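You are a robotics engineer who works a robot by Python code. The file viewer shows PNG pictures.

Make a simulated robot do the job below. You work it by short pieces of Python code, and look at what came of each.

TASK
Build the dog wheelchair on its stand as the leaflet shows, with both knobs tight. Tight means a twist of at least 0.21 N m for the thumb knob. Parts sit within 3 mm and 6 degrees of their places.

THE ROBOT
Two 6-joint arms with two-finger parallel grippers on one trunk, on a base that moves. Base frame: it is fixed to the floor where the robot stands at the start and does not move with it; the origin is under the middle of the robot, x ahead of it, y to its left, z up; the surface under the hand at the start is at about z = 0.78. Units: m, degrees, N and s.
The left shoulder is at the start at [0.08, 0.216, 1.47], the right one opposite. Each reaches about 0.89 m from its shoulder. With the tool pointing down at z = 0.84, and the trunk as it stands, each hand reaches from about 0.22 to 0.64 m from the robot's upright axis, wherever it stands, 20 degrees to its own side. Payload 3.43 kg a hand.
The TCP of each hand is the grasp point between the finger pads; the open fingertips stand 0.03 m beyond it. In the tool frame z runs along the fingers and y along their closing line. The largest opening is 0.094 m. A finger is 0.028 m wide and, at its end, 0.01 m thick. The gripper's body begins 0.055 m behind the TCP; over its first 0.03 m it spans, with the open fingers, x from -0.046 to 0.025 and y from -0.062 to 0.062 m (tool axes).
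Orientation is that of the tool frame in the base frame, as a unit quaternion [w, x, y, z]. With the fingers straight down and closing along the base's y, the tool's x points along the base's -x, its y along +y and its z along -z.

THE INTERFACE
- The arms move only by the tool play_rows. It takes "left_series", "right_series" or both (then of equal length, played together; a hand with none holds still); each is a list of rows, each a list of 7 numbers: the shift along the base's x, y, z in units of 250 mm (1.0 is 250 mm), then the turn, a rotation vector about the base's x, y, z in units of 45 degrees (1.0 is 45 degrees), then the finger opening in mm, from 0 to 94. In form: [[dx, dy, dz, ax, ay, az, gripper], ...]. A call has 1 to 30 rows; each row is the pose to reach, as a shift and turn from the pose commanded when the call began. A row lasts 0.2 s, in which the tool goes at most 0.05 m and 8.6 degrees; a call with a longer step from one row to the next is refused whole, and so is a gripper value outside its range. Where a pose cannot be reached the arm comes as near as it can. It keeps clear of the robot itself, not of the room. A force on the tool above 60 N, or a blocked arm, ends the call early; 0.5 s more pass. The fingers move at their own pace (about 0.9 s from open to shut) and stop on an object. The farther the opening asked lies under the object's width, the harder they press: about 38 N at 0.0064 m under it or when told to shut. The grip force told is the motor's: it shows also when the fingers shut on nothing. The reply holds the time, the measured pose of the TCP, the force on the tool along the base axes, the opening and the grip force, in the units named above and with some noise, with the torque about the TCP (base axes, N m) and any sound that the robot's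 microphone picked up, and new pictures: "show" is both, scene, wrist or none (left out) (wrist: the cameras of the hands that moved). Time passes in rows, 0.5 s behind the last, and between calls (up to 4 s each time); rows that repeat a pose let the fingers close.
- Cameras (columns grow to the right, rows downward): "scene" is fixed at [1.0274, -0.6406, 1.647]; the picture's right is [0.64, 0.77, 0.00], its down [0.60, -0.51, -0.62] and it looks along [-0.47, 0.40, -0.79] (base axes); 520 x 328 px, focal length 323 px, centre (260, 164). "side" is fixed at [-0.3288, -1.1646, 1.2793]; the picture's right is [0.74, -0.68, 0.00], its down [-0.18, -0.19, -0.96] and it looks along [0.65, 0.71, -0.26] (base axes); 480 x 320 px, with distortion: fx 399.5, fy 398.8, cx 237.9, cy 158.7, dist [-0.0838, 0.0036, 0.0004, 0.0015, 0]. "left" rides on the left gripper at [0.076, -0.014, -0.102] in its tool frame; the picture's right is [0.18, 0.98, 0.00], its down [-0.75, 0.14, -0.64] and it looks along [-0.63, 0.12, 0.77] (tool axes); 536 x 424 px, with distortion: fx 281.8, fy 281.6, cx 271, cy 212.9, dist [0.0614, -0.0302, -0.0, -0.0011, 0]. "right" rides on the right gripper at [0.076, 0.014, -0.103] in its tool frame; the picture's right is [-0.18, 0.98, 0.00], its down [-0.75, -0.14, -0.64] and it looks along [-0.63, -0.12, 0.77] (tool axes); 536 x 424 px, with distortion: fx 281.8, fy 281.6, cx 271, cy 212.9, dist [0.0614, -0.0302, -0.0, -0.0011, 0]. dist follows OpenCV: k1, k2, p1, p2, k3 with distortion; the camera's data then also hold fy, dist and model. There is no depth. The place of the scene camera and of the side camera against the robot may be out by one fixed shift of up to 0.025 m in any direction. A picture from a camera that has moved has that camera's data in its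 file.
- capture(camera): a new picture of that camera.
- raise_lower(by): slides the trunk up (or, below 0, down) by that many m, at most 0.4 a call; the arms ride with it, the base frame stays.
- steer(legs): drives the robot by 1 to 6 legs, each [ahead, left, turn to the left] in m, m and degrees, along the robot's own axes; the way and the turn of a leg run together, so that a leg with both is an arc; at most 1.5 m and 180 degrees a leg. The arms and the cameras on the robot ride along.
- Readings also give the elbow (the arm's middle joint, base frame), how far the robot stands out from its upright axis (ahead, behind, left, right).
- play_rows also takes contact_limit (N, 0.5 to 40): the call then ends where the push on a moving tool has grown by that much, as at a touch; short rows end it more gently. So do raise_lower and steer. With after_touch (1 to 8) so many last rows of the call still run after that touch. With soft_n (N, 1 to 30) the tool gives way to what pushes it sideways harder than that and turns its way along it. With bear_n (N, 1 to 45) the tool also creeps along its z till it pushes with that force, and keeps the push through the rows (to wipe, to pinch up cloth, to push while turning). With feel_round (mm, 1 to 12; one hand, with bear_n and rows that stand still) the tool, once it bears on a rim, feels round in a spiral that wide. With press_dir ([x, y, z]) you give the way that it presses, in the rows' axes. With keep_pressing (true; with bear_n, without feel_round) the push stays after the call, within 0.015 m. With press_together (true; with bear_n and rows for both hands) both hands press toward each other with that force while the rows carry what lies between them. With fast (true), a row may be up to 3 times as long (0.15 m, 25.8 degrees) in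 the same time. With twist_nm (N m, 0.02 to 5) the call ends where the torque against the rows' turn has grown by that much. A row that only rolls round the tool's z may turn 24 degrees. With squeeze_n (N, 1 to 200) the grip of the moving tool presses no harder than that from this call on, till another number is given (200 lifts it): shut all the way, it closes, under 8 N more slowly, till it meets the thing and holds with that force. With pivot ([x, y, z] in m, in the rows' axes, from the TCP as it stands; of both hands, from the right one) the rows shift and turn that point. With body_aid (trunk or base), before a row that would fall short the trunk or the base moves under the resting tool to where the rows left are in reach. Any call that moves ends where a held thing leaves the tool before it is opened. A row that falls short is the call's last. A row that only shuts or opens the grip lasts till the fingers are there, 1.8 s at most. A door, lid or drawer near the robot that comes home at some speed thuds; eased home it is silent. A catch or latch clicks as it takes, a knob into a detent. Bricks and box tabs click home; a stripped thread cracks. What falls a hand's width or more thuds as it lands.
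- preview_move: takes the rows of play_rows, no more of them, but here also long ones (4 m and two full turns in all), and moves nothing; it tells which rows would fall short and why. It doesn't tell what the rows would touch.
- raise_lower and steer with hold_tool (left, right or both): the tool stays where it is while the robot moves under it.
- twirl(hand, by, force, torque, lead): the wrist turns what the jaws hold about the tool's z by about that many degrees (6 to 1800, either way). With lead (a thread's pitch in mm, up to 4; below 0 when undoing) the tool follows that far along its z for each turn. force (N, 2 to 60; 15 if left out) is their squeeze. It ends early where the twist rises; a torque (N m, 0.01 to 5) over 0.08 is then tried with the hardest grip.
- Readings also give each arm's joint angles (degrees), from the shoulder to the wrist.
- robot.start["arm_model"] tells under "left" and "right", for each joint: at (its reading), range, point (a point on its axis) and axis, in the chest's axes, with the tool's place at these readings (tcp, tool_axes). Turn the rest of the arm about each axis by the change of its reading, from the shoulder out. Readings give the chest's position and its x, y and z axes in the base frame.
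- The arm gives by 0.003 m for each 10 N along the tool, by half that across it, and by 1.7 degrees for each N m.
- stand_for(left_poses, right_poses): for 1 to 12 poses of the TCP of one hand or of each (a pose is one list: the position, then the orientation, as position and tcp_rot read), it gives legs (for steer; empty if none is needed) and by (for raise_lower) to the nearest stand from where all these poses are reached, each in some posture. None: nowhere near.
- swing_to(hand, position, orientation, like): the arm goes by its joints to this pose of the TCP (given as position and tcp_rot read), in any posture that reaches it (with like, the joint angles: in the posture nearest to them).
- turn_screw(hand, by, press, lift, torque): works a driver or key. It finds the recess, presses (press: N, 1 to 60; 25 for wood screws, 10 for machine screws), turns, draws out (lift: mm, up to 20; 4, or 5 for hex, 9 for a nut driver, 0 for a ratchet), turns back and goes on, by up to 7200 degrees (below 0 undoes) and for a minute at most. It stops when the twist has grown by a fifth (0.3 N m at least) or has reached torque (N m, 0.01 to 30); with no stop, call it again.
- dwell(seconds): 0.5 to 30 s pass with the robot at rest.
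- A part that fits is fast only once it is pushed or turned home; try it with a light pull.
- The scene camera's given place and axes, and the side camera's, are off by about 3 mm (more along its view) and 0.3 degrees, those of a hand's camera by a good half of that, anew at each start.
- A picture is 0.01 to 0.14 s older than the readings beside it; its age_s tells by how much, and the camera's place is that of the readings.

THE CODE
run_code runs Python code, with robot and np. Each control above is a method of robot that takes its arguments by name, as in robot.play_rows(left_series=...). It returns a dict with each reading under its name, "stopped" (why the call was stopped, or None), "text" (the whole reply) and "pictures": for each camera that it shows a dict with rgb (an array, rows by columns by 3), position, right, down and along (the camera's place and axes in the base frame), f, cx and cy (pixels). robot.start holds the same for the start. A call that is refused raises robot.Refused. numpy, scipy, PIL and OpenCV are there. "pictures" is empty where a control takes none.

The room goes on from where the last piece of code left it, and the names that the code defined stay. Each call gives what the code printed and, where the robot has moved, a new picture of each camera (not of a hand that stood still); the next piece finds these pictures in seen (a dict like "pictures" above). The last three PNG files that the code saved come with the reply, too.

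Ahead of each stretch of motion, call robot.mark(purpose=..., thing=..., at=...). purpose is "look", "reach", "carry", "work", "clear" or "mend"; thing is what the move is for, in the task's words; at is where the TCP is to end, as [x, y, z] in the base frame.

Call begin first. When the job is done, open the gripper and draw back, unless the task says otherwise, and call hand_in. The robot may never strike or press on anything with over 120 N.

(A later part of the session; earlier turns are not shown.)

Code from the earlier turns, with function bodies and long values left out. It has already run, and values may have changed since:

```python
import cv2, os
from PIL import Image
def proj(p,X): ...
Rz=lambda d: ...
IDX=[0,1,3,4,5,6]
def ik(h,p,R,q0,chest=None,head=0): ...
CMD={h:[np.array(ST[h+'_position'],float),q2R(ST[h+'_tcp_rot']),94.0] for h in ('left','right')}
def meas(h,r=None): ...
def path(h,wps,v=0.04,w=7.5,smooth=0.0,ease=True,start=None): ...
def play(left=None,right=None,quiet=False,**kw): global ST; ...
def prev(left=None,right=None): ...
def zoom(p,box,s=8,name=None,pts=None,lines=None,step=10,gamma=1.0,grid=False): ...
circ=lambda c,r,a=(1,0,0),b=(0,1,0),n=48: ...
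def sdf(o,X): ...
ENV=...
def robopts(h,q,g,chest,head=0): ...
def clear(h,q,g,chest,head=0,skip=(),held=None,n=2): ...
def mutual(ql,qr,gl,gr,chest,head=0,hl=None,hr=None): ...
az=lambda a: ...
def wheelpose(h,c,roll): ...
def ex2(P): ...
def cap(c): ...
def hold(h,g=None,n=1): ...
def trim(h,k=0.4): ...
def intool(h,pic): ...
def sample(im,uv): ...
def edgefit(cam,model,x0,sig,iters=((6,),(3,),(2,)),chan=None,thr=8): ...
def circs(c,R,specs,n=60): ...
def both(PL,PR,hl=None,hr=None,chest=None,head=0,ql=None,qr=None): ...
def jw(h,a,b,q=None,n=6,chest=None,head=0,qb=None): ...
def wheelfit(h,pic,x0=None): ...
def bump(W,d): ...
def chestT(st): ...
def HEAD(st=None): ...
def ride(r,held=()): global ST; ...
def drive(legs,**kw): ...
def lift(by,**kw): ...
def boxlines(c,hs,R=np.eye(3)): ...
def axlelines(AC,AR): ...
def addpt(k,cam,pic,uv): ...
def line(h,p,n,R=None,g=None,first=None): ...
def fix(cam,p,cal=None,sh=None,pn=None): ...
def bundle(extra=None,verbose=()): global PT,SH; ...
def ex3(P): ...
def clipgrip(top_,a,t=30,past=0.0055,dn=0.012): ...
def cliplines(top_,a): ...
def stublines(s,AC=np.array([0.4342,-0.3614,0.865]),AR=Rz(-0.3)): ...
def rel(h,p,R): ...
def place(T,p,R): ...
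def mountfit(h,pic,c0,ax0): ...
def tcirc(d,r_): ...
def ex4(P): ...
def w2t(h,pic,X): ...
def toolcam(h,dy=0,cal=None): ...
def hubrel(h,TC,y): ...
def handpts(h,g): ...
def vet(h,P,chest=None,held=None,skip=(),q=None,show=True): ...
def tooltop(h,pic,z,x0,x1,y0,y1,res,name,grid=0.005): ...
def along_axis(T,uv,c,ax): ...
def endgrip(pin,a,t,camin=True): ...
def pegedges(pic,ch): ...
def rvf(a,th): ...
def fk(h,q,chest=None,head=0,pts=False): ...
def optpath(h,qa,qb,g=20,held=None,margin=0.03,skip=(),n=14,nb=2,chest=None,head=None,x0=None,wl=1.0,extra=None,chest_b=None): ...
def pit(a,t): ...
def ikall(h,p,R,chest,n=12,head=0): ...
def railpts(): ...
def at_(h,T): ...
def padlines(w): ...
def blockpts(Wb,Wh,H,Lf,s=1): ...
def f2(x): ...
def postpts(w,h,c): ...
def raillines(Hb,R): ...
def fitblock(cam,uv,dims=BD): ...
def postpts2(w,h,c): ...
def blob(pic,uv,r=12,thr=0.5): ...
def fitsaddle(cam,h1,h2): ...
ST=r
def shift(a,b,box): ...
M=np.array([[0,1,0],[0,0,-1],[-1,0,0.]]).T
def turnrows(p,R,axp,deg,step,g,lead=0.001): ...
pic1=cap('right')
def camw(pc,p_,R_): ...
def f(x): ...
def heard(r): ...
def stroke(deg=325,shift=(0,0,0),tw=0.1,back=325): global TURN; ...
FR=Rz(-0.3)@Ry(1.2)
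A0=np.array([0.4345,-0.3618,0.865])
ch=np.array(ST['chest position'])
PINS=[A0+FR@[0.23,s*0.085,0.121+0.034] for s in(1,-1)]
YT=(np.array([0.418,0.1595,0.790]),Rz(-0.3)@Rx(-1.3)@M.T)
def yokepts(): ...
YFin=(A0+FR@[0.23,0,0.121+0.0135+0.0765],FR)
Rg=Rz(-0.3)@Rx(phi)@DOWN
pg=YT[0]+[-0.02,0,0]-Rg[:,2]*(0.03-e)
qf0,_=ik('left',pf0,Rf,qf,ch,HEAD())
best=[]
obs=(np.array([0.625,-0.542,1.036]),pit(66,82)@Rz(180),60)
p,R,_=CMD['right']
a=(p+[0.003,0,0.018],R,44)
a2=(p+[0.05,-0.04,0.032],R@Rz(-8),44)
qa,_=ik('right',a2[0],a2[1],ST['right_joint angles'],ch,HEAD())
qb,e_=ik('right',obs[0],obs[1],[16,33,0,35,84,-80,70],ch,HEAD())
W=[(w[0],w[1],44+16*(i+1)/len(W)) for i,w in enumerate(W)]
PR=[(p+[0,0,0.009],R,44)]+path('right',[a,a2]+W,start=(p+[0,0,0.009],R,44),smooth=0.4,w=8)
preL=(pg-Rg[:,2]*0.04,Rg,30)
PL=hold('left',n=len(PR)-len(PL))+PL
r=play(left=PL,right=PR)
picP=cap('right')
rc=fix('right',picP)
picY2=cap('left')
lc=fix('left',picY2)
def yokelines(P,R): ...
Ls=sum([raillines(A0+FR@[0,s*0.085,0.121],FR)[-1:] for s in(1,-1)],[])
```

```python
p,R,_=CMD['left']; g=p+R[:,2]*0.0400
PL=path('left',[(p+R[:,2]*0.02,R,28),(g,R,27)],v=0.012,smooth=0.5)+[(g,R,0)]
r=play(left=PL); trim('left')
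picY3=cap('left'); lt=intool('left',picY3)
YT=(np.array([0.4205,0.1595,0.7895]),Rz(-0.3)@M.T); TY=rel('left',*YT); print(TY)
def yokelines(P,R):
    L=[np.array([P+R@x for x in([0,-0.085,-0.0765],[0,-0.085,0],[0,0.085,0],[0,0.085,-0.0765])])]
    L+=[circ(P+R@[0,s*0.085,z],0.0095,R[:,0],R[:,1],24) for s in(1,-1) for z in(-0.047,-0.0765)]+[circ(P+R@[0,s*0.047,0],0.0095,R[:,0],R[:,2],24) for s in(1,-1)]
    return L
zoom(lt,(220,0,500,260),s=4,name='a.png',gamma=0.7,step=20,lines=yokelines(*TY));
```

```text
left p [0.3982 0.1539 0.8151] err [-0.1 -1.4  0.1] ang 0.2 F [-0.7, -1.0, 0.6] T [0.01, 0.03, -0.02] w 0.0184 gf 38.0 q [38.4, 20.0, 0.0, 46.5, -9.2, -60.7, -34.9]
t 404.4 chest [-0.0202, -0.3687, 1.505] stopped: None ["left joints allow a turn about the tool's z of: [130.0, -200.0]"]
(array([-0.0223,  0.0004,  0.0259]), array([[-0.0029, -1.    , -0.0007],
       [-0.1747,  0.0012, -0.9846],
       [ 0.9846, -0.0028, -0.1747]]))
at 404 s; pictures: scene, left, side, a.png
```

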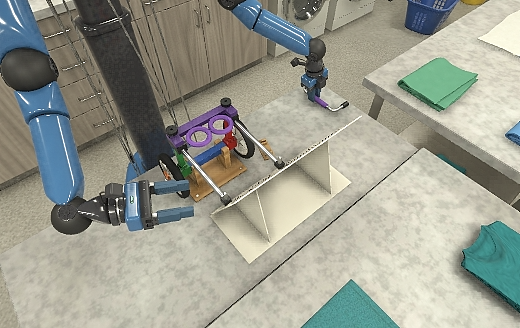

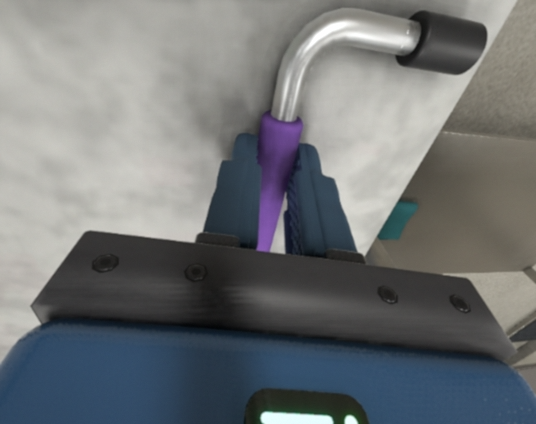

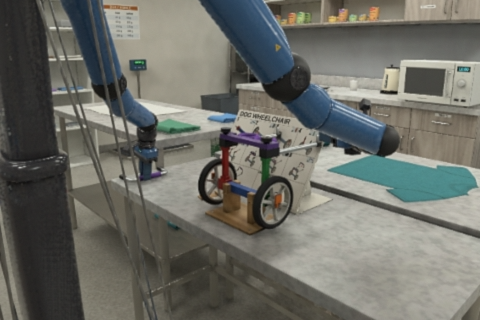

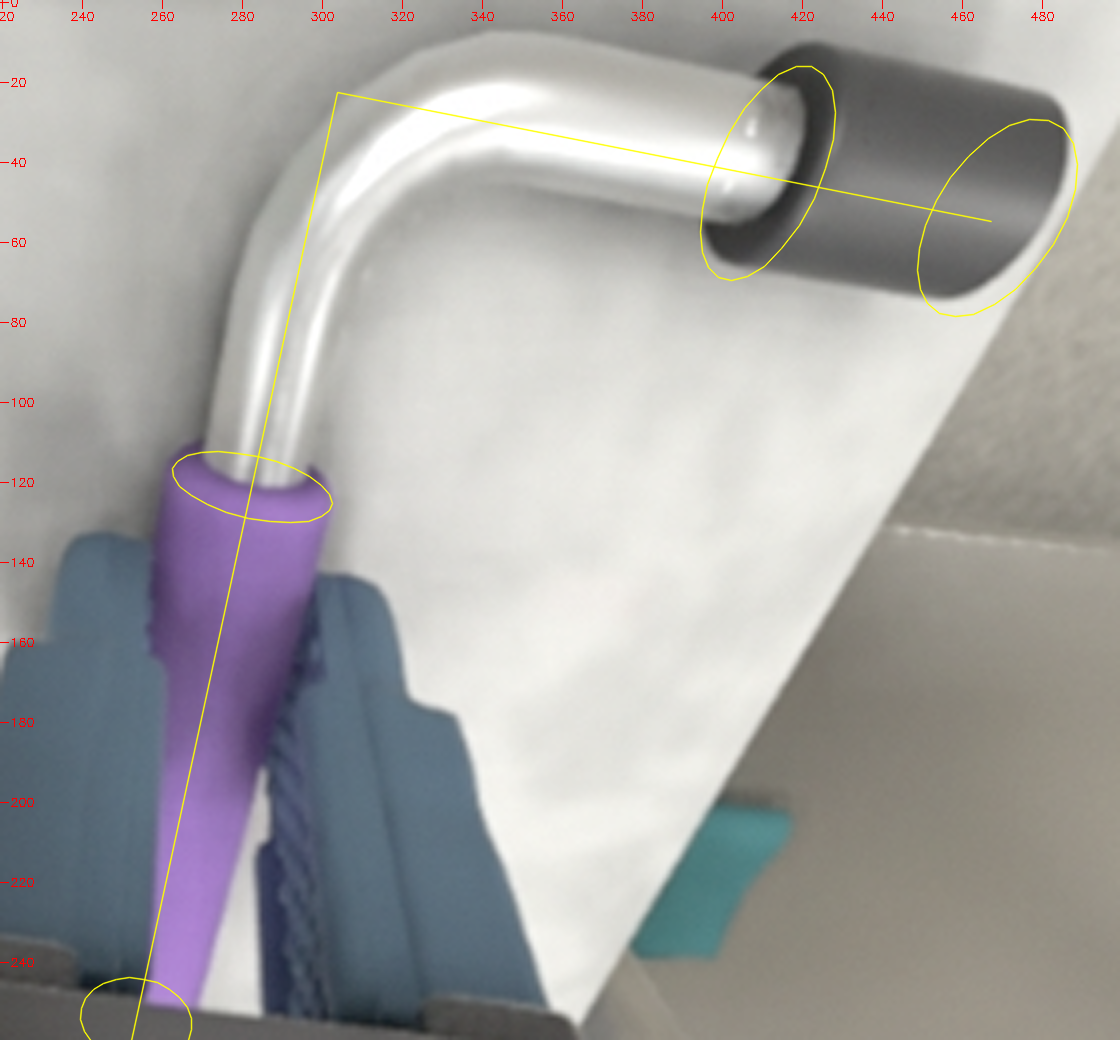

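```python
TY=(TY[0]+[0.0018,-0.0002,0],TY[1]); del ENV['yoke']
YP=yokepts(); HY=TY[0]+YP@TY[1].T
hovp,hovR=place(TY,YFin[0]+FR@[0,0,0.0275],YFin[1])
p,R,_=CMD['left']
a=(p+[0.003,-0.004,0.04],R,0); b=(hovp+[-0.006,0.004,0.022],hovR,0)
qa,_=ik('left',a[0],a[1],ST['left_joint angles'],ch,HEAD()); qb,e_=ik('left',b[0],b[1],[-31,15,0,80,-60,-35,152],ch,HEAD()); print(qa,qb,e_)
W=optpath('left',qa,qb,g=19,held=HY,margin=0.035,n=14,x0=[[15,0,20,0,0,0],[0]*6])
W=[(w[0],w[1],0) for w in W]
for w in W: print(np.round(w[0],3),np.round(w[1][:,2],2))
PL=path('left',[a]+W+[(hovp,hovR,0)],smooth=0.6,w=7.8)
vet('left',[(a_,b_,19) for a_,b_,c_ in PL],held=HY,skip=('table',)); both(PL,hold('right'),hl=HY,head=HEAD()); print(len(PL))
r=prev(left=PL[::2]+[PL[-1],(hovp-[0,0,0.028],hovR,0)])
```

```text
[ 37.8768  15.7863   0.      60.7965  -8.4722 -70.6328 -35.9518] [-30.924   13.376    0.      84.1038 -58.4543 -35.5373 149.4651] 6.234283414034713e-12
opt cost 186 min clear [ 39  59  76  96 114 112  85  62  55  74  35  35  54  44  28] [ -4. -14.  30.   5.  -9.  12.  -0.   3.  -4.  -1.  -6.  -7.]
[0.427 0.123 0.876] [ 0.02  0.23 -0.97]
[0.451 0.094 0.898] [ 0.07  0.29 -0.95]
[0.472 0.063 0.923] [ 0.14  0.35 -0.93]
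[0.493 0.031 0.949] [ 0.24  0.4  -0.89]
[ 0.513 -0.002  0.979] [ 0.36  0.43 -0.83]
[ 0.531 -0.036  1.011] [ 0.5   0.43 -0.75]
[ 0.548 -0.072  1.044] [ 0.63  0.41 -0.66]
[ 0.563 -0.11   1.075] [ 0.75  0.37 -0.55]
[ 0.576 -0.149  1.102] [ 0.84  0.31 -0.45]
[ 0.59  -0.191  1.12 ] [ 0.9   0.25 -0.36]
[ 0.603 -0.234  1.13 ] [ 0.94  0.18 -0.29]
[ 0.617 -0.28   1.132] [ 0.96  0.12 -0.24]
[ 0.629 -0.328  1.13 ] [ 0.98  0.05 -0.21]
[ 0.638 -0.38   1.126] [ 0.98 -0.01 -0.2 ]
left rows 24 ikerr 0.0 j6 -75 dq 12 q [-31.  15.  78. -64. -33. 156.] 54:leftta/he 53:leftta/he 66:leftta/he 80:leftta/he 98:leftta/he 120:leftta/he 125:leafle/fi 116:leafle/fi 110:leafle/fi 96:knobR/bo 78:knobR/bo 66:knobR/bo 61:knobR/bo 54:knobR/bo 57:knobR/bo 68:knobR/bo 59:rail1/he 29:rail1/he 33:rail1/he 50:rail1/he 48:leafle/he 39:pin2/he 20:pin1/he 7:pin1/he
mutual (69, 'held', 'finger', 23) end (69, 'held', 'finger', 23)
24
every row is in reach
at 404 s; pictures: scene, side
```

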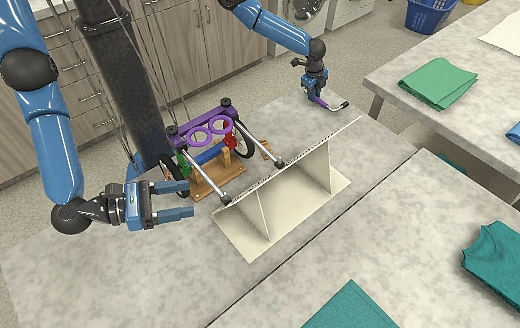

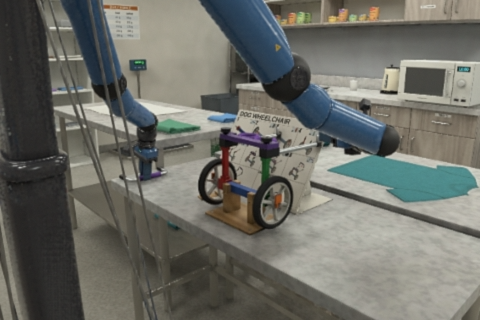

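```python
PL=path('left',[a]+W[:-1]+[(hovp+[-0.003,0.002,0.016],hovR,0)],smooth=0.6,w=7.8)
PL+=[(hovp+[-0.001,0.0005,0.008],hovR,0),(hovp+[0,0,0.003],hovR,0),(hovp,hovR,0)]
assert vet('left',[(a_,b_,19) for a_,b_,c_ in PL],held=HY,skip=('table',))
robot.mark(purpose='carry',thing='yoke',at=list(hovp))
r=play(left=PL); trim('left')
picYL=cap('left'); picYR=cap('right'); lt=intool('left',picYL); lc=fix('left',picYL); rc=fix('right',picYR)
Yn=at_('left',TY); pinl=[np.array([x-FR[:,2]*0.0205,x]) for x in PINS]
zoom(lc,(386,0,536,130),s=8,name='a.png',gamma=0.7,step=10,lines=yokelines(*Yn)+pinl)
zoom(rc,(185,10,315,160),s=8,name='b.png',gamma=0.7,step=10,lines=yokelines(*Yn)+pinl)
zoom(rc,(185,10,315,160),s=8,name='c.png',gamma=0.7,step=10);
```

```text
left rows 27 ikerr 0.0 j6 -75 dq 11 q [-31.  15.  78. -64. -33. 156.] 54:leftta/he 52:leftta/he 65:leftta/he 79:leftta/he 96:leftta/he 117:leftta/he 126:leafle/fi 117:leafle/fi 111:leafle/fi 100:knobR/bo 82:knobR/bo 68:knobR/bo 62:knobR/bo 55:knobR/bo 56:knobR/bo 63:knobR/bo 69:rail1/he 40:rail1/he 28:rail1/he 39:pin1/he 52:leafle/he 44:leafle/he 25:pin2/he 22:pin1/he 14:pin1/he 10:pin1/he 7:pin1/he
left p [ 0.6451 -0.3827  1.1038] err [ 1.2  0.6 -0.1] ang 0.0 F [0.6, 0.4, -1.1] T [0.01, 0.01, 0.02] w 0.0184 gf 37.5 q [-30.9, 14.8, 0.0, 78.0, -64.3, -33.2, 156.6]
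t 410.1 chest [-0.0197, -0.3688, 1.505] stopped: None ["left joints allow a turn about the tool's z of: [330.0, -10.0]"]
at 410 s; pictures: scene, left, side, a.png, b.png, c.png
```

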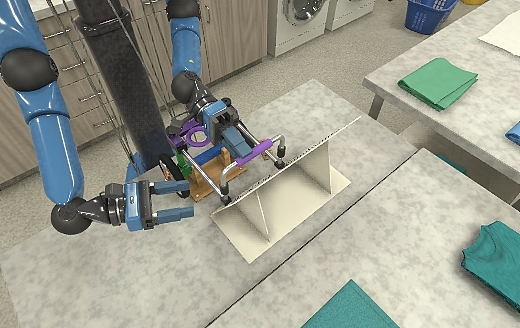

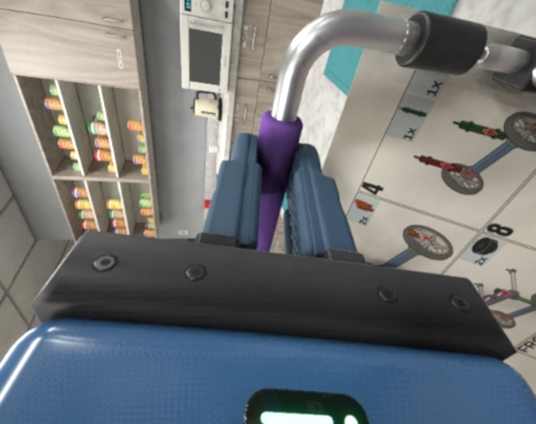

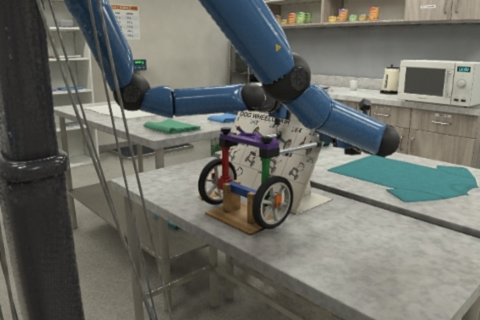

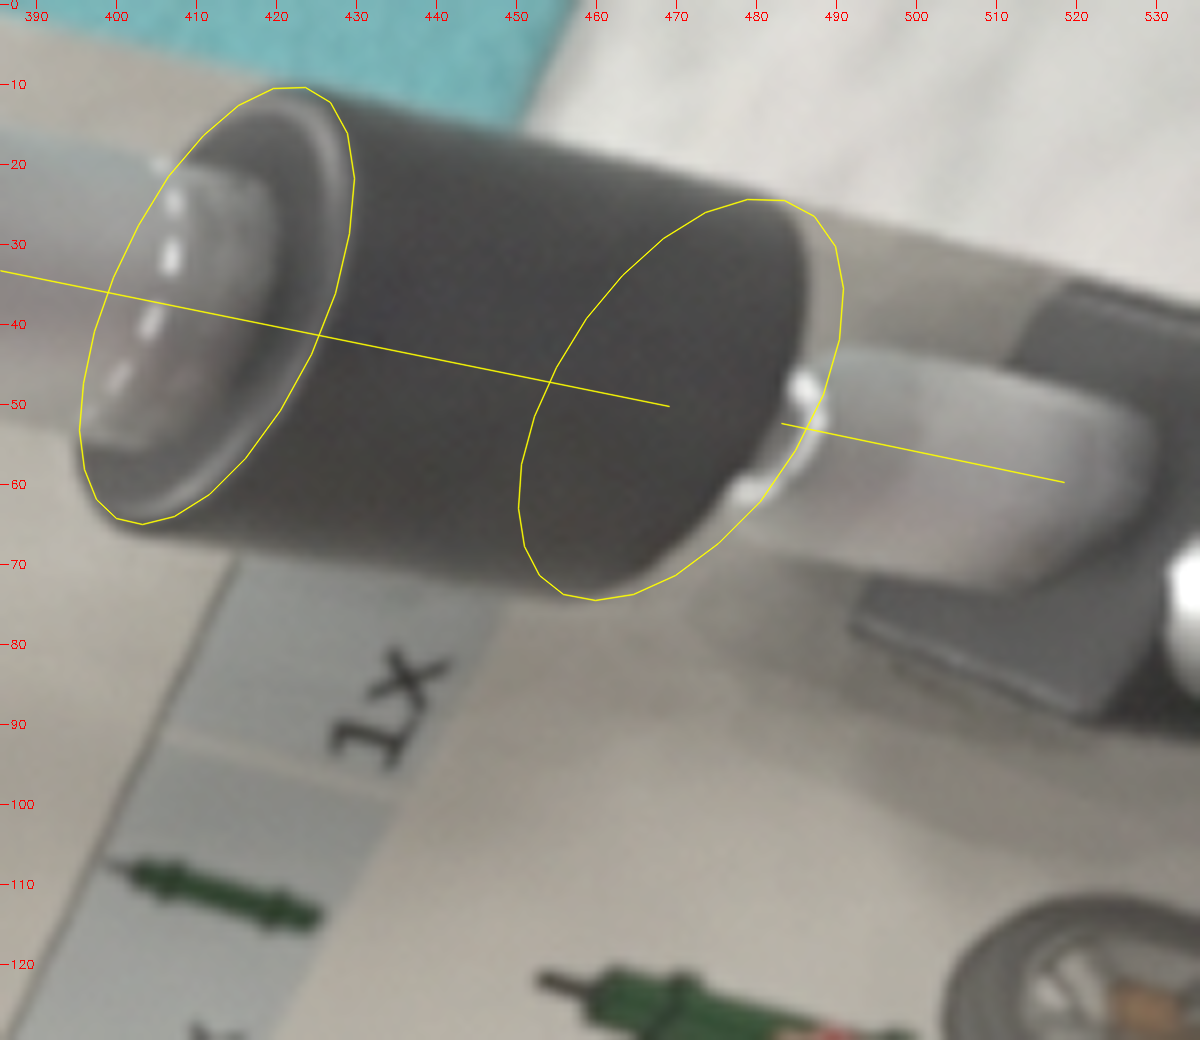

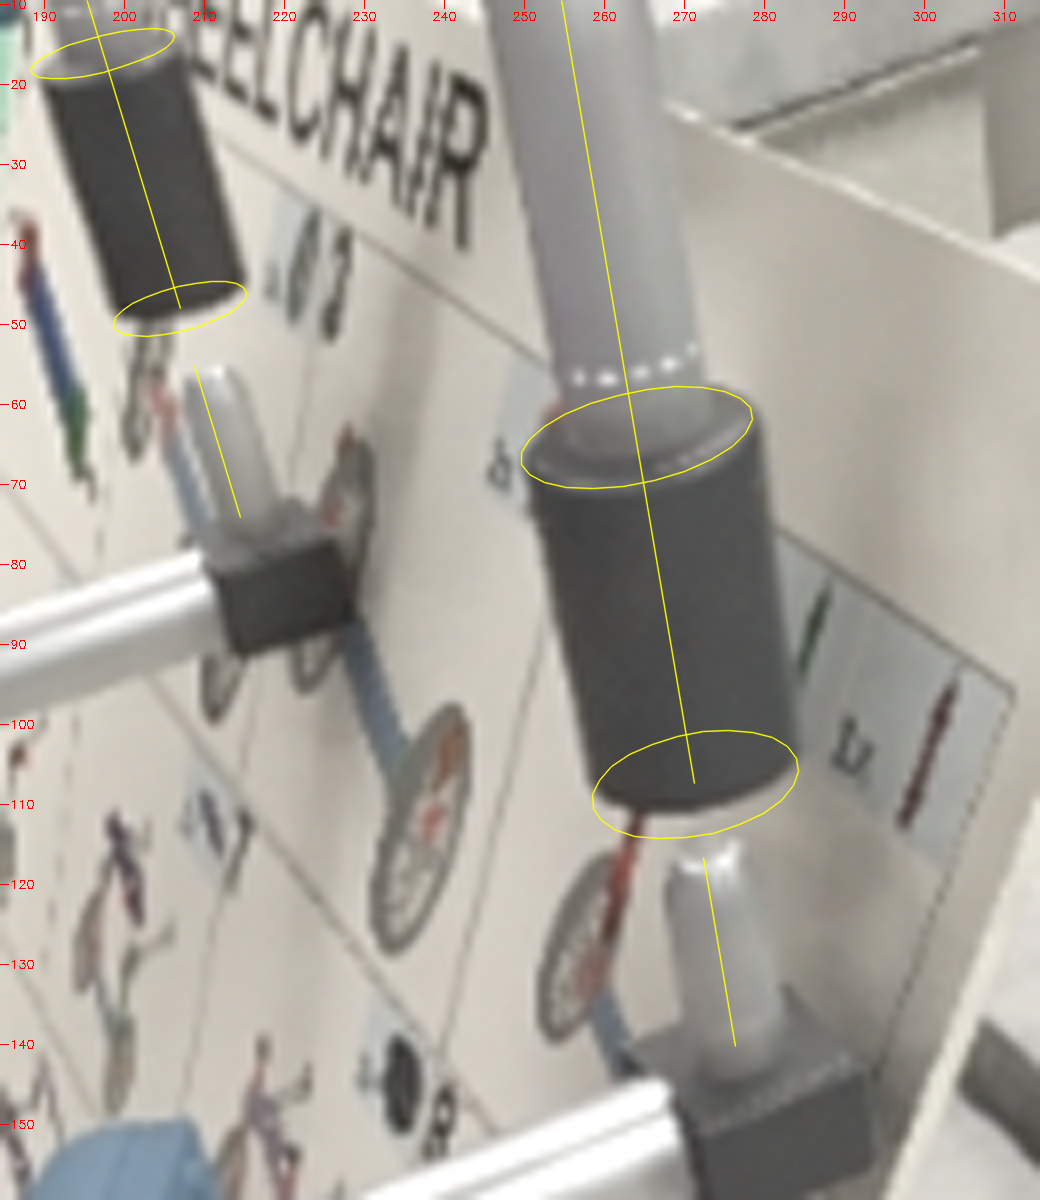

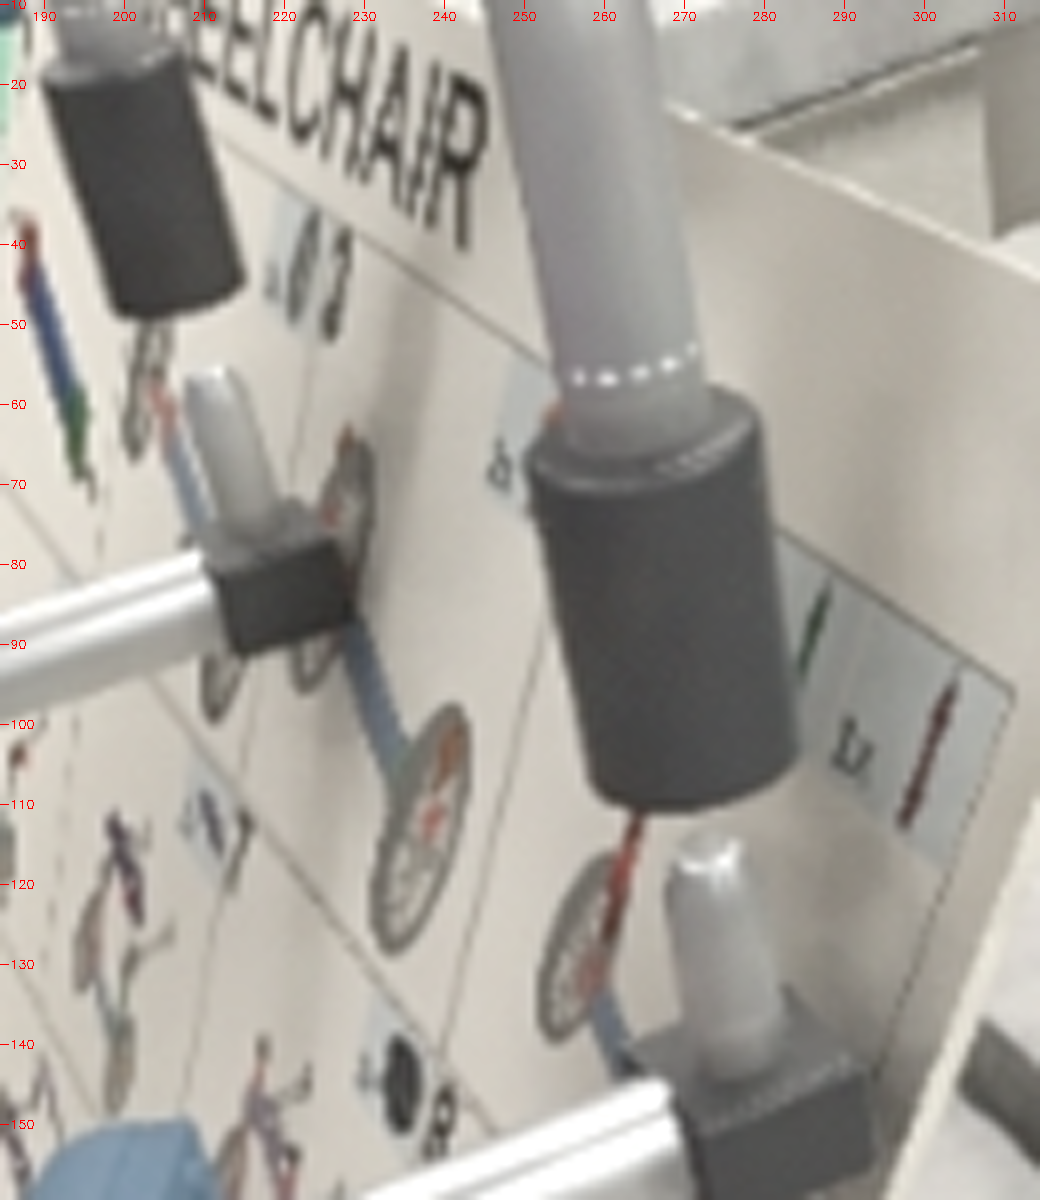

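```python
sc=fix('scene',cap('scene'))
def profile(cam,base,axis,t0,t1,half,name=None,res=0.0001):
    v=base+axis*(t0+t1)/2-cam['position']; n=np.cross(axis,v); n/=np.linalg.norm(n)
    S=np.arange(-half,half,res); T=np.linspace(t0,t1,int((t1-t0)/res)+1)
    X=base+T[::-1,None,None]*axis+S[None,:,None]*n; uv=proj(cam,X.reshape(-1,3)).reshape(len(T),len(S),2).astype(np.float32)
    im=cv2.remap(cam['rgb'],uv[...,0],uv[...,1],cv2.INTER_CUBIC); im=(255*(im/255.)**0.7).astype(np.uint8).copy()
    for s_ in(-0.0095,-0.005,0,0.005,0.0095):
        u=int(round((s_+half)/res)); im[::6,u]=(255,0,255) if s_ else (255,255,0)
    return im,n
ims=[]
for cam,idx in((rc,0),(rc,1),(lc,1),(sc,0),(sc,1)):
    im,n=profile(cam,PINS[idx],FR[:,2],-0.036,0.042,0.015); ims.append(im); ims.append(np.zeros((im.shape[0],6,3),np.uint8)); print(idx,np.round(n,2))
Image.fromarray(np.hstack(ims)).save('a.png')
```

```text
0 [-0.98  0.19  0.02]
1 [-0.94  0.35  0.02]
1 [-0.07  1.    0.  ]
0 [-0.72 -0.69  0.02]
1 [-0.49 -0.87  0.01]
at 410 s; pictures: a.png
```

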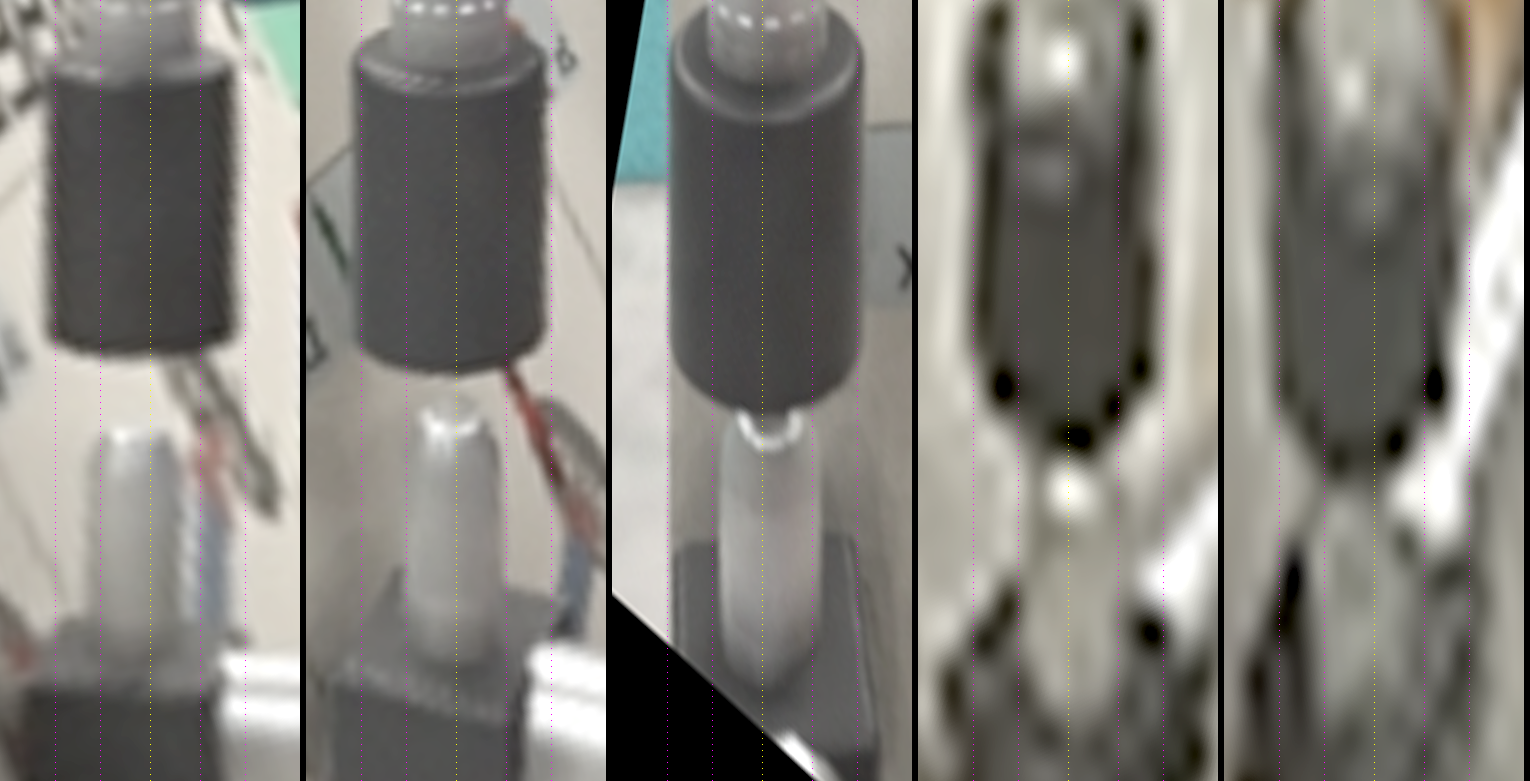

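```python
Y0=at_('left',TY); Y1=(Y0[0]+[0.0002,-0.0004,0],Rz(-0.27)@Y0[1]); p1,R1=place(TY,*Y1); dn=-FR[:,2]
D=[0.002,0.005,0.007,0.008]+list(np.arange(0.0086,0.016,0.0006))
robot.mark(purpose='work',thing='yoke',at=list(p1+dn*0.03))
r=play(left=[(p1+dn*d,R1,0) for d in D]+[(p1+dn*D[-1],R1,0)]*2,contact_limit=2.5); print(ST.get('left_mean force'),heard(r),(meas('left')[0]-p1)@dn)
def views(name='a.png'):
    rc=fix('right',cap('right')); lc=fix('left',cap('left')); ims=[]
    for cam,idx in((rc,0),(rc,1),(lc,1)):
        im,n=profile(cam,PINS[idx],FR[:,2],-0.04,0.035,0.015); ims+=[im,np.zeros((im.shape[0],6,3),np.uint8)]
    Image.fromarray(np.hstack(ims)).save(name)
views()
```

```text
left p [ 0.6449 -0.3835  1.089 ] err [ 0.8 -0.2  1. ] ang 0.3 F [0.4, -0.1, -1.3] T [-0.07, 0.0, -0.03] w 0.0184 gf 37.5 q [-30.9, 15.1, 0.0, 75.2, -68.0, -32.2, 161.0]
t 414.1 chest [-0.0197, -0.3687, 1.5049] stopped: stopped in row 17 (left hand): the force on the tool changed by as much as was asked; the commanded pose now lies on the row's line, as far along as the tool got ["left joints allow a turn about the tool's z of: [330.0, -10.0]", "stopped in row 17 (left hand): the force on the tool changed by as much as was asked; the commanded pose now lies on the row's line, as far along as the tool got"]
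None [] 0.014818717970052436
at 414 s; pictures: scene, left, side, a.png
```

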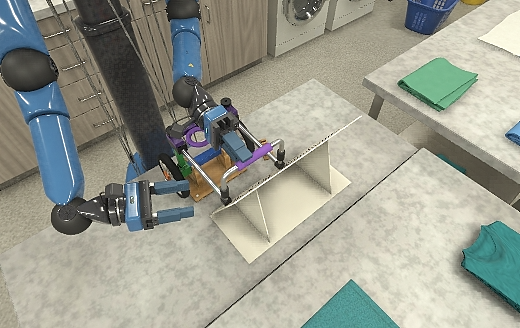

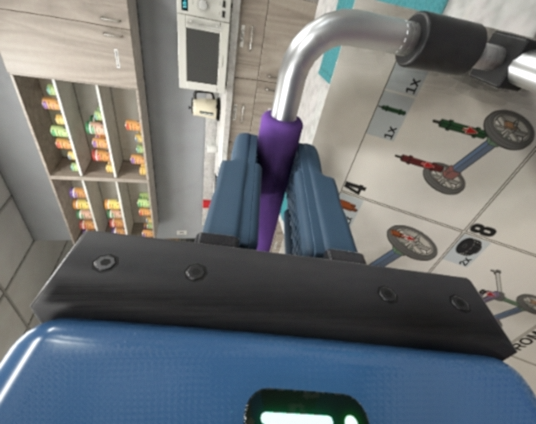

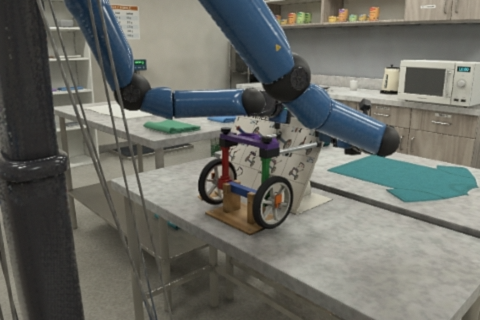

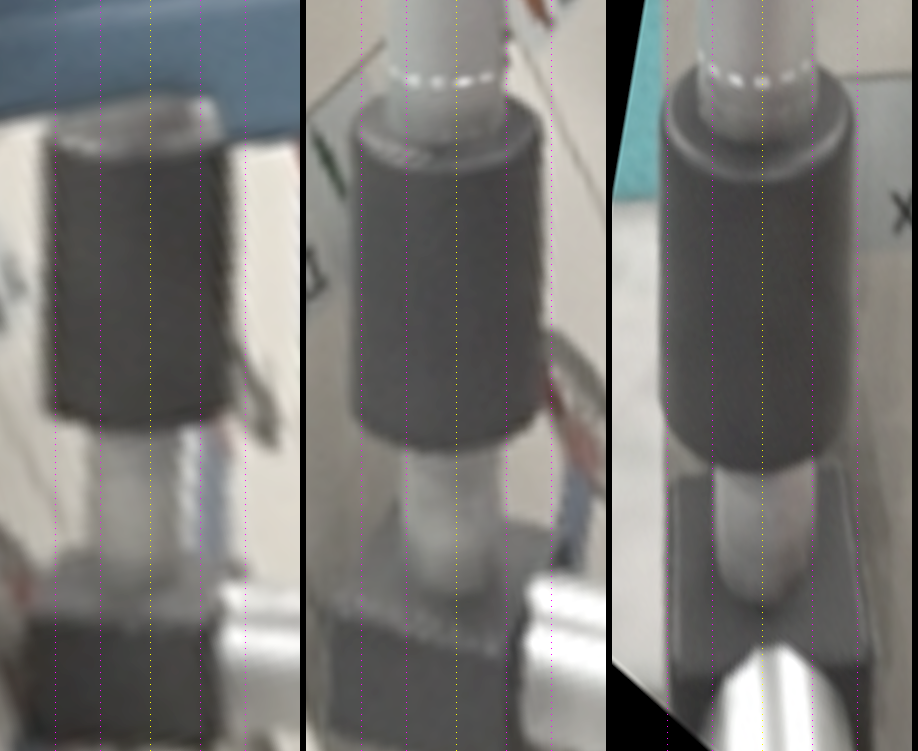

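```python
p,R,_=CMD['left']; p2=p+[0,0.0003,0]
D=list(np.arange(0.0007,0.0113,0.0007))
r=play(left=[(p2+dn*d,R,0) for d in D]+[(p2+dn*D[-1],R,0)]*3,contact_limit=3.5); print(ST.get('left_mean force'),heard(r),(meas('left')[0]-p1)@dn)
views()
```

```text
left p [ 0.6452 -0.3853  1.0889] err [ 0.5 -2.1 11.1] ang 0.2 F [0.9, -0.5, -0.5] T [-0.03, 0.03, -0.04] w 0.0184 gf 37.9 q [-30.9, 15.0, 0.0, 75.0, -68.4, -32.1, 161.4]
t 415.6 chest [-0.0196, -0.3686, 1.5049] stopped: stopped in row 5 (left hand): the force on the tool changed by as much as was asked; the commanded pose now lies on the row's line, as far along as the tool got ["left joints allow a turn about the tool's z of: [330.0, -10.0]", "stopped in row 5 (left hand): the force on the tool changed by as much as was asked; the commanded pose now lies on the row's line, as far along as the tool got"]
None [] 0.014912216021801464
at 416 s; pictures: scene, side, a.png
```

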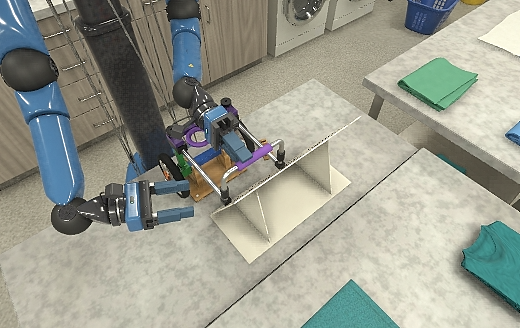

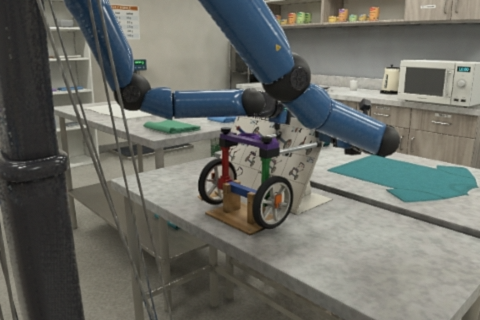

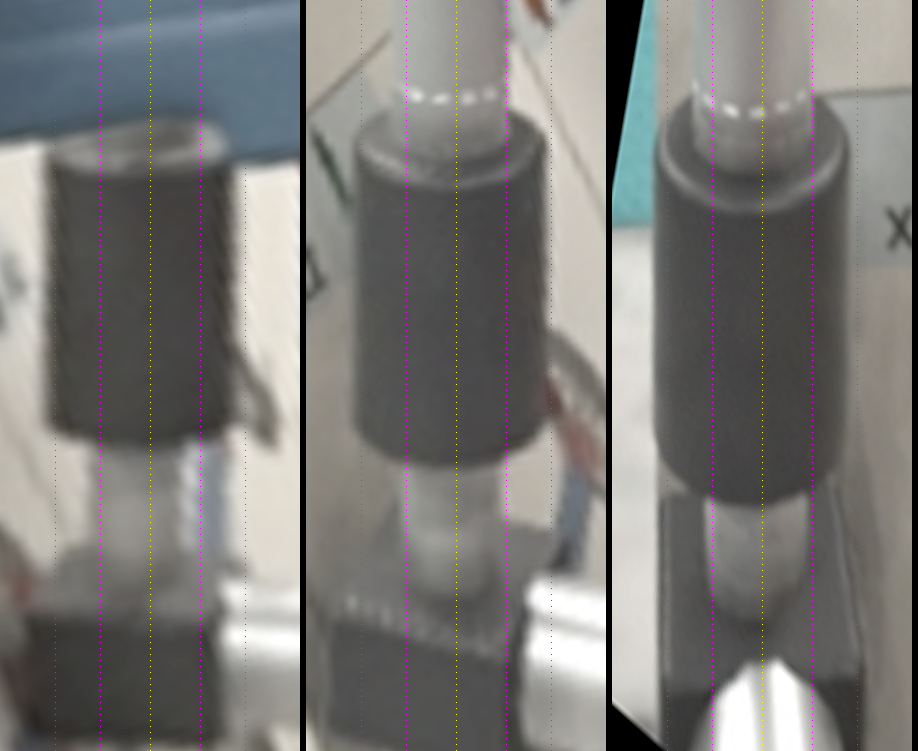

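```python
ref=cap('right')
def track():
    c=cap('right'); return [tuple(float(x) for x in shift2(ref,c,b)) for b in((256,92,287,116),(272,143,297,160),(197,42,217,58),(211,77,231,93))]
def shift2(a,b,box,rng=((-6,6),(-6,26))):
    A=a['rgb'][box[1]:box[3],box[0]:box[2]].astype(np.float32); B=b['rgb'].astype(np.float32); sz=(box[2]-box[0],box[3]-box[1]); c=((box[0]+box[2]-1)/2,(box[1]+box[3]-1)/2)
    def cost(du,dv):
        D=np.minimum(cv2.getRectSubPix(B,sz,(c[0]+du,c[1]+dv)),120)-np.minimum(A,120); return float((D**2).mean())
    _,du,dv=min((cost(u,v),u,v) for u in range(rng[0][0],rng[0][1]+1) for v in range(rng[1][0],rng[1][1]+1))
    _,du,dv=min((cost(du+u,dv+v),round(du+u,1),round(dv+v,1)) for u in np.arange(-1,1.01,0.1) for v in np.arange(-1,1.01,0.1)); return du,dv
def track():
    c=cap('right'); return [tuple(float(x) for x in shift2(ref,c,b)) for b in((258,112,290,138),(274,146,297,160),(200,52,220,66),(211,80,231,93))]
zoom(fix('right',ref),(185,30,315,165),s=7,name='a.png',gamma=0.7,step=10)
p,R,_=CMD['left']
for k in range(1,7):
    r=play(left=[(p+dn*0.0006*k,R,0)]*4,quiet=True); F=ST['left_mean force']; print(k,F,ST['left_wrist_torque'],track(),heard(r))
    if F[2]>3.2 or heard(r): break
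```

```text
1 [0.16, -0.46, -0.3] [-0.02, -0.05, -0.05] [(-0.1, 0.1), (0.1, -0.3), (-0.0, 0.1), (0.1, -0.1)] []
2 [-0.09, -0.41, -0.72] [-0.03, 0.0, -0.01] [(0.3, 1.2), (0.3, -0.0), (0.3, 1.2), (-0.0, -0.0)] []
3 [-0.1, -0.39, -0.54] [-0.03, 0.01, -0.03] [(-0.1, 1.2), (0.3, -0.3), (0.3, 1.2), (-0.0, -0.0)] []
4 [0.23, -0.62, -0.46] [-0.05, -0.02, -0.02] [(-0.2, 1.4), (0.4, -0.3), (0.3, 1.4), (-0.1, -0.0)] []
5 [-0.16, 0.2, -0.67] [-0.03, 0.03, -0.02] [(0.5, 1.9), (0.7, -0.1), (0.6, 1.9), (-0.0, 0.1)] []
6 [0.15, -0.36, -0.59] [-0.06, -0.06, -0.01] [(0.2, 2.3), (0.2, -0.0), (0.6, 2.2), (-0.0, -0.1)] []
at 421 s; pictures: scene, side, a.png
```

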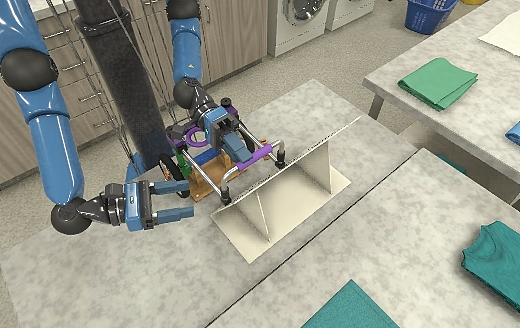

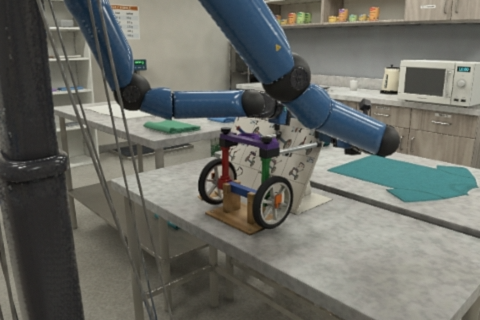

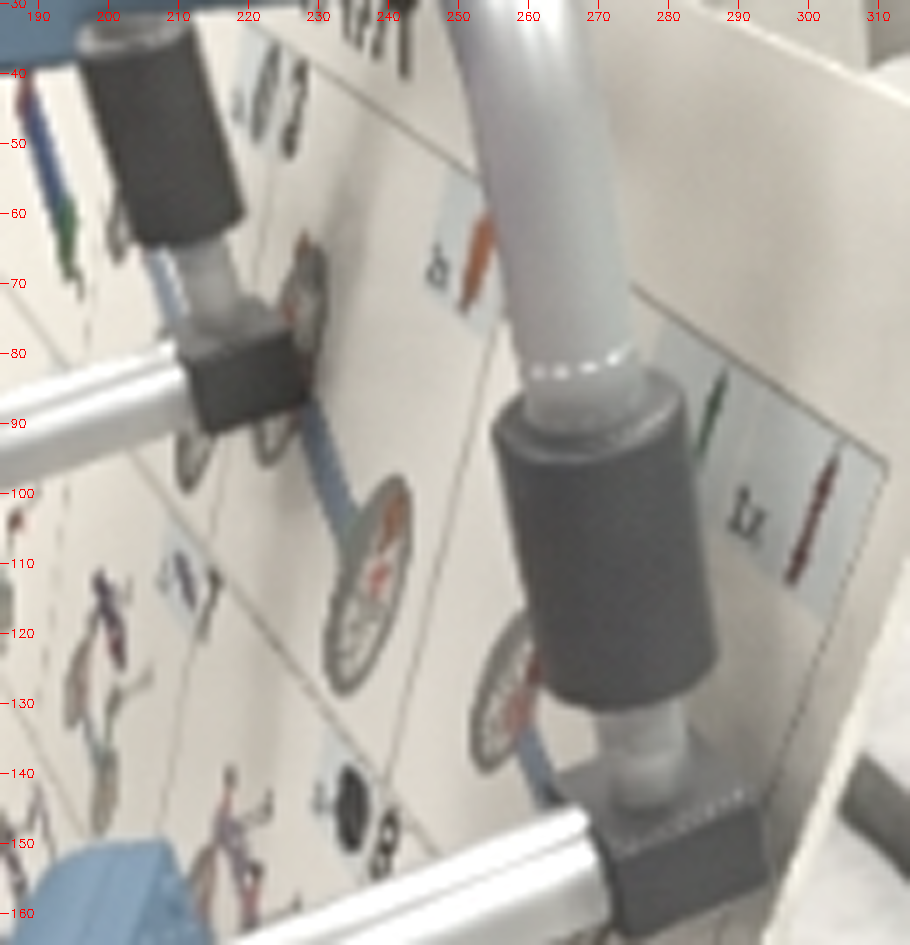

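```python
p,R,_=CMD['left']
r=play(left=[(p+dn*d,R,0) for d in np.arange(1,8)*0.001]+[(p+dn*0.007,R,0)]*3,contact_limit=6,quiet=True); print(ST.get('left_mean force'),r['stopped'],track(),heard(r))
if not r['stopped'] and not heard(r) and ST['left_mean force'][2]<1.5:
    p,R,_=CMD['left']
    for k in range(1,7):
        r=play(left=[(p+dn*0.001*(k-0.5),R,0)]+[(p+dn*0.001*k,R,0)]*3,quiet=True); F=ST['left_mean force']; print(k,F,ST['left_wrist_torque'],track(),heard(r))
        if F[2]>1.2 or heard(r): break
views()
```

```text
[0.23, -0.04, -0.06] None [(3.5, 15.6), (0.2, 0.4), (3.4, 9.6), (-0.1, -0.0)] []
1 [0.09, -0.28, -0.96] [0.0, 0.01, 0.0] [(3.5, 16.3), (-0.0, 0.4), (3.6, 10.6), (-0.0, -0.1)] []
2 [0.01, -0.07, -0.47] [0.01, 0.0, -0.02] [(2.6, 16.4), (0.3, 0.4), (3.6, 11.2), (-0.2, -0.0)] []
3 [-0.31, 0.15, -0.48] [-0.01, 0.01, 0.01] [(3.4, 16.5), (0.8, 0.4), (4.3, 12.7), (-0.2, 0.2)] []
4 [0.08, 0.05, -0.71] [-0.03, -0.01, -0.02] [(2.7, 16.2), (-0.0, 0.1), (4.2, 13.0), (-0.1, -0.2)] []
5 [0.95, -0.23, -0.76] [-0.03, -0.01, -0.05] [(2.5, 16.3), (0.1, -0.0), (4.2, 13.3), (-0.1, -0.1)] []
6 [0.42, -0.35, -0.99] [-0.05, 0.04, -0.02] [(3.5, 16.6), (0.6, 0.4), (4.8, 13.8), (0.1, 0.1)] []
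at 429 s; pictures: scene, left, side, a.png
```

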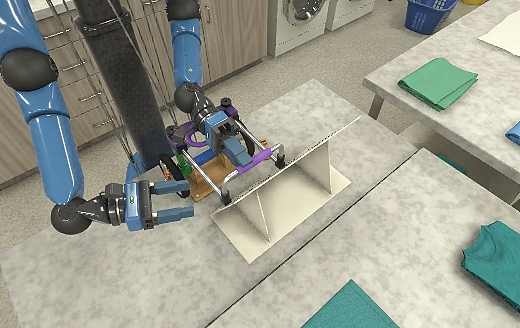

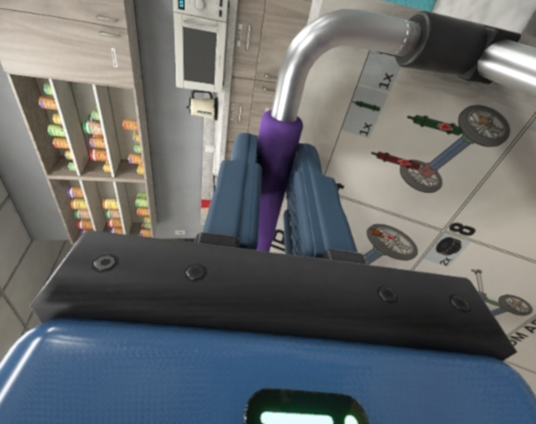

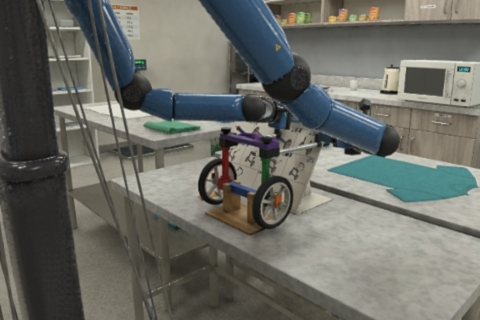

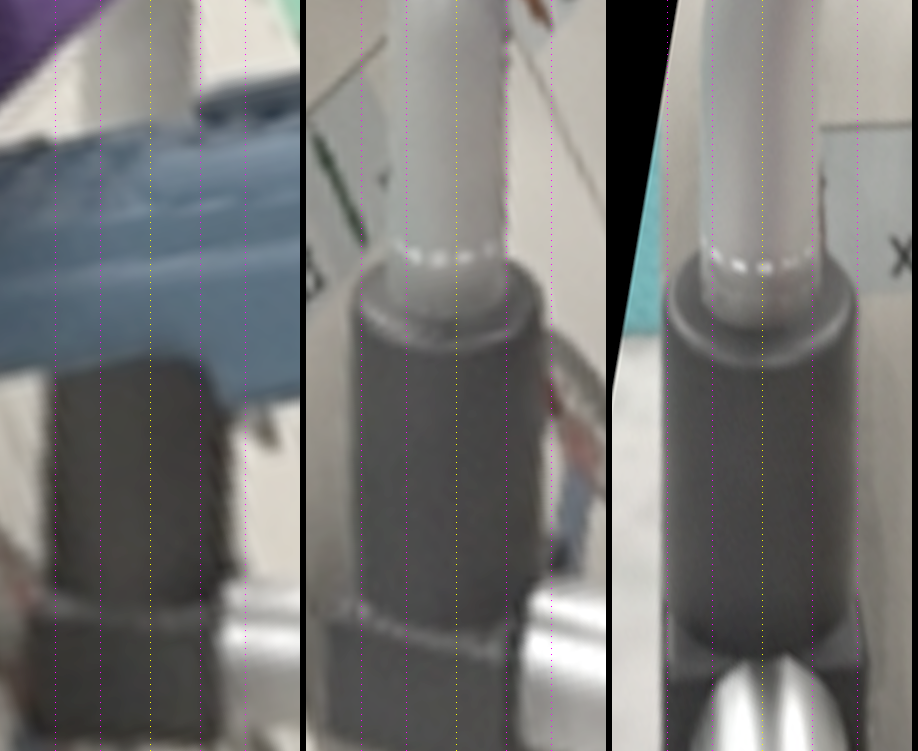

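```python
p,R,_=CMD['left']; ref2=cap('right')
def track2():
    c=cap('right'); return [tuple(float(x) for x in shift2(ref2,c,b,((-3,3),(-3,8)))) for b in((258,98,292,122),(274,150,297,166),(211,80,231,93))]
for k in range(1,8):
    r=play(left=[(p+dn*0.0008*(k-0.5),R,0)]+[(p+dn*0.0008*k,R,0)]*3,quiet=True); F=ST['left_mean force']; print(k,F,ST['left_wrist_torque'],ST['left_position'],track2(),heard(r))
    if F[2]>1.2 or heard(r): break
views()
```

```text
1 [0.05, 0.12, -0.49] [-0.04, 0.0, 0.0] [0.6447, -0.3833, 1.0711] [(-0.0, -0.2), (0.1, 0.2), (-0.1, 0.1)] []
2 [-0.39, -0.09, 2.84] [0.01, -0.04, -0.01] [0.6443, -0.3831, 1.0709] [(0.2, 0.5), (0.3, -0.0), (0.4, 0.1)] []
at 430 s; pictures: scene, side, a.png
```

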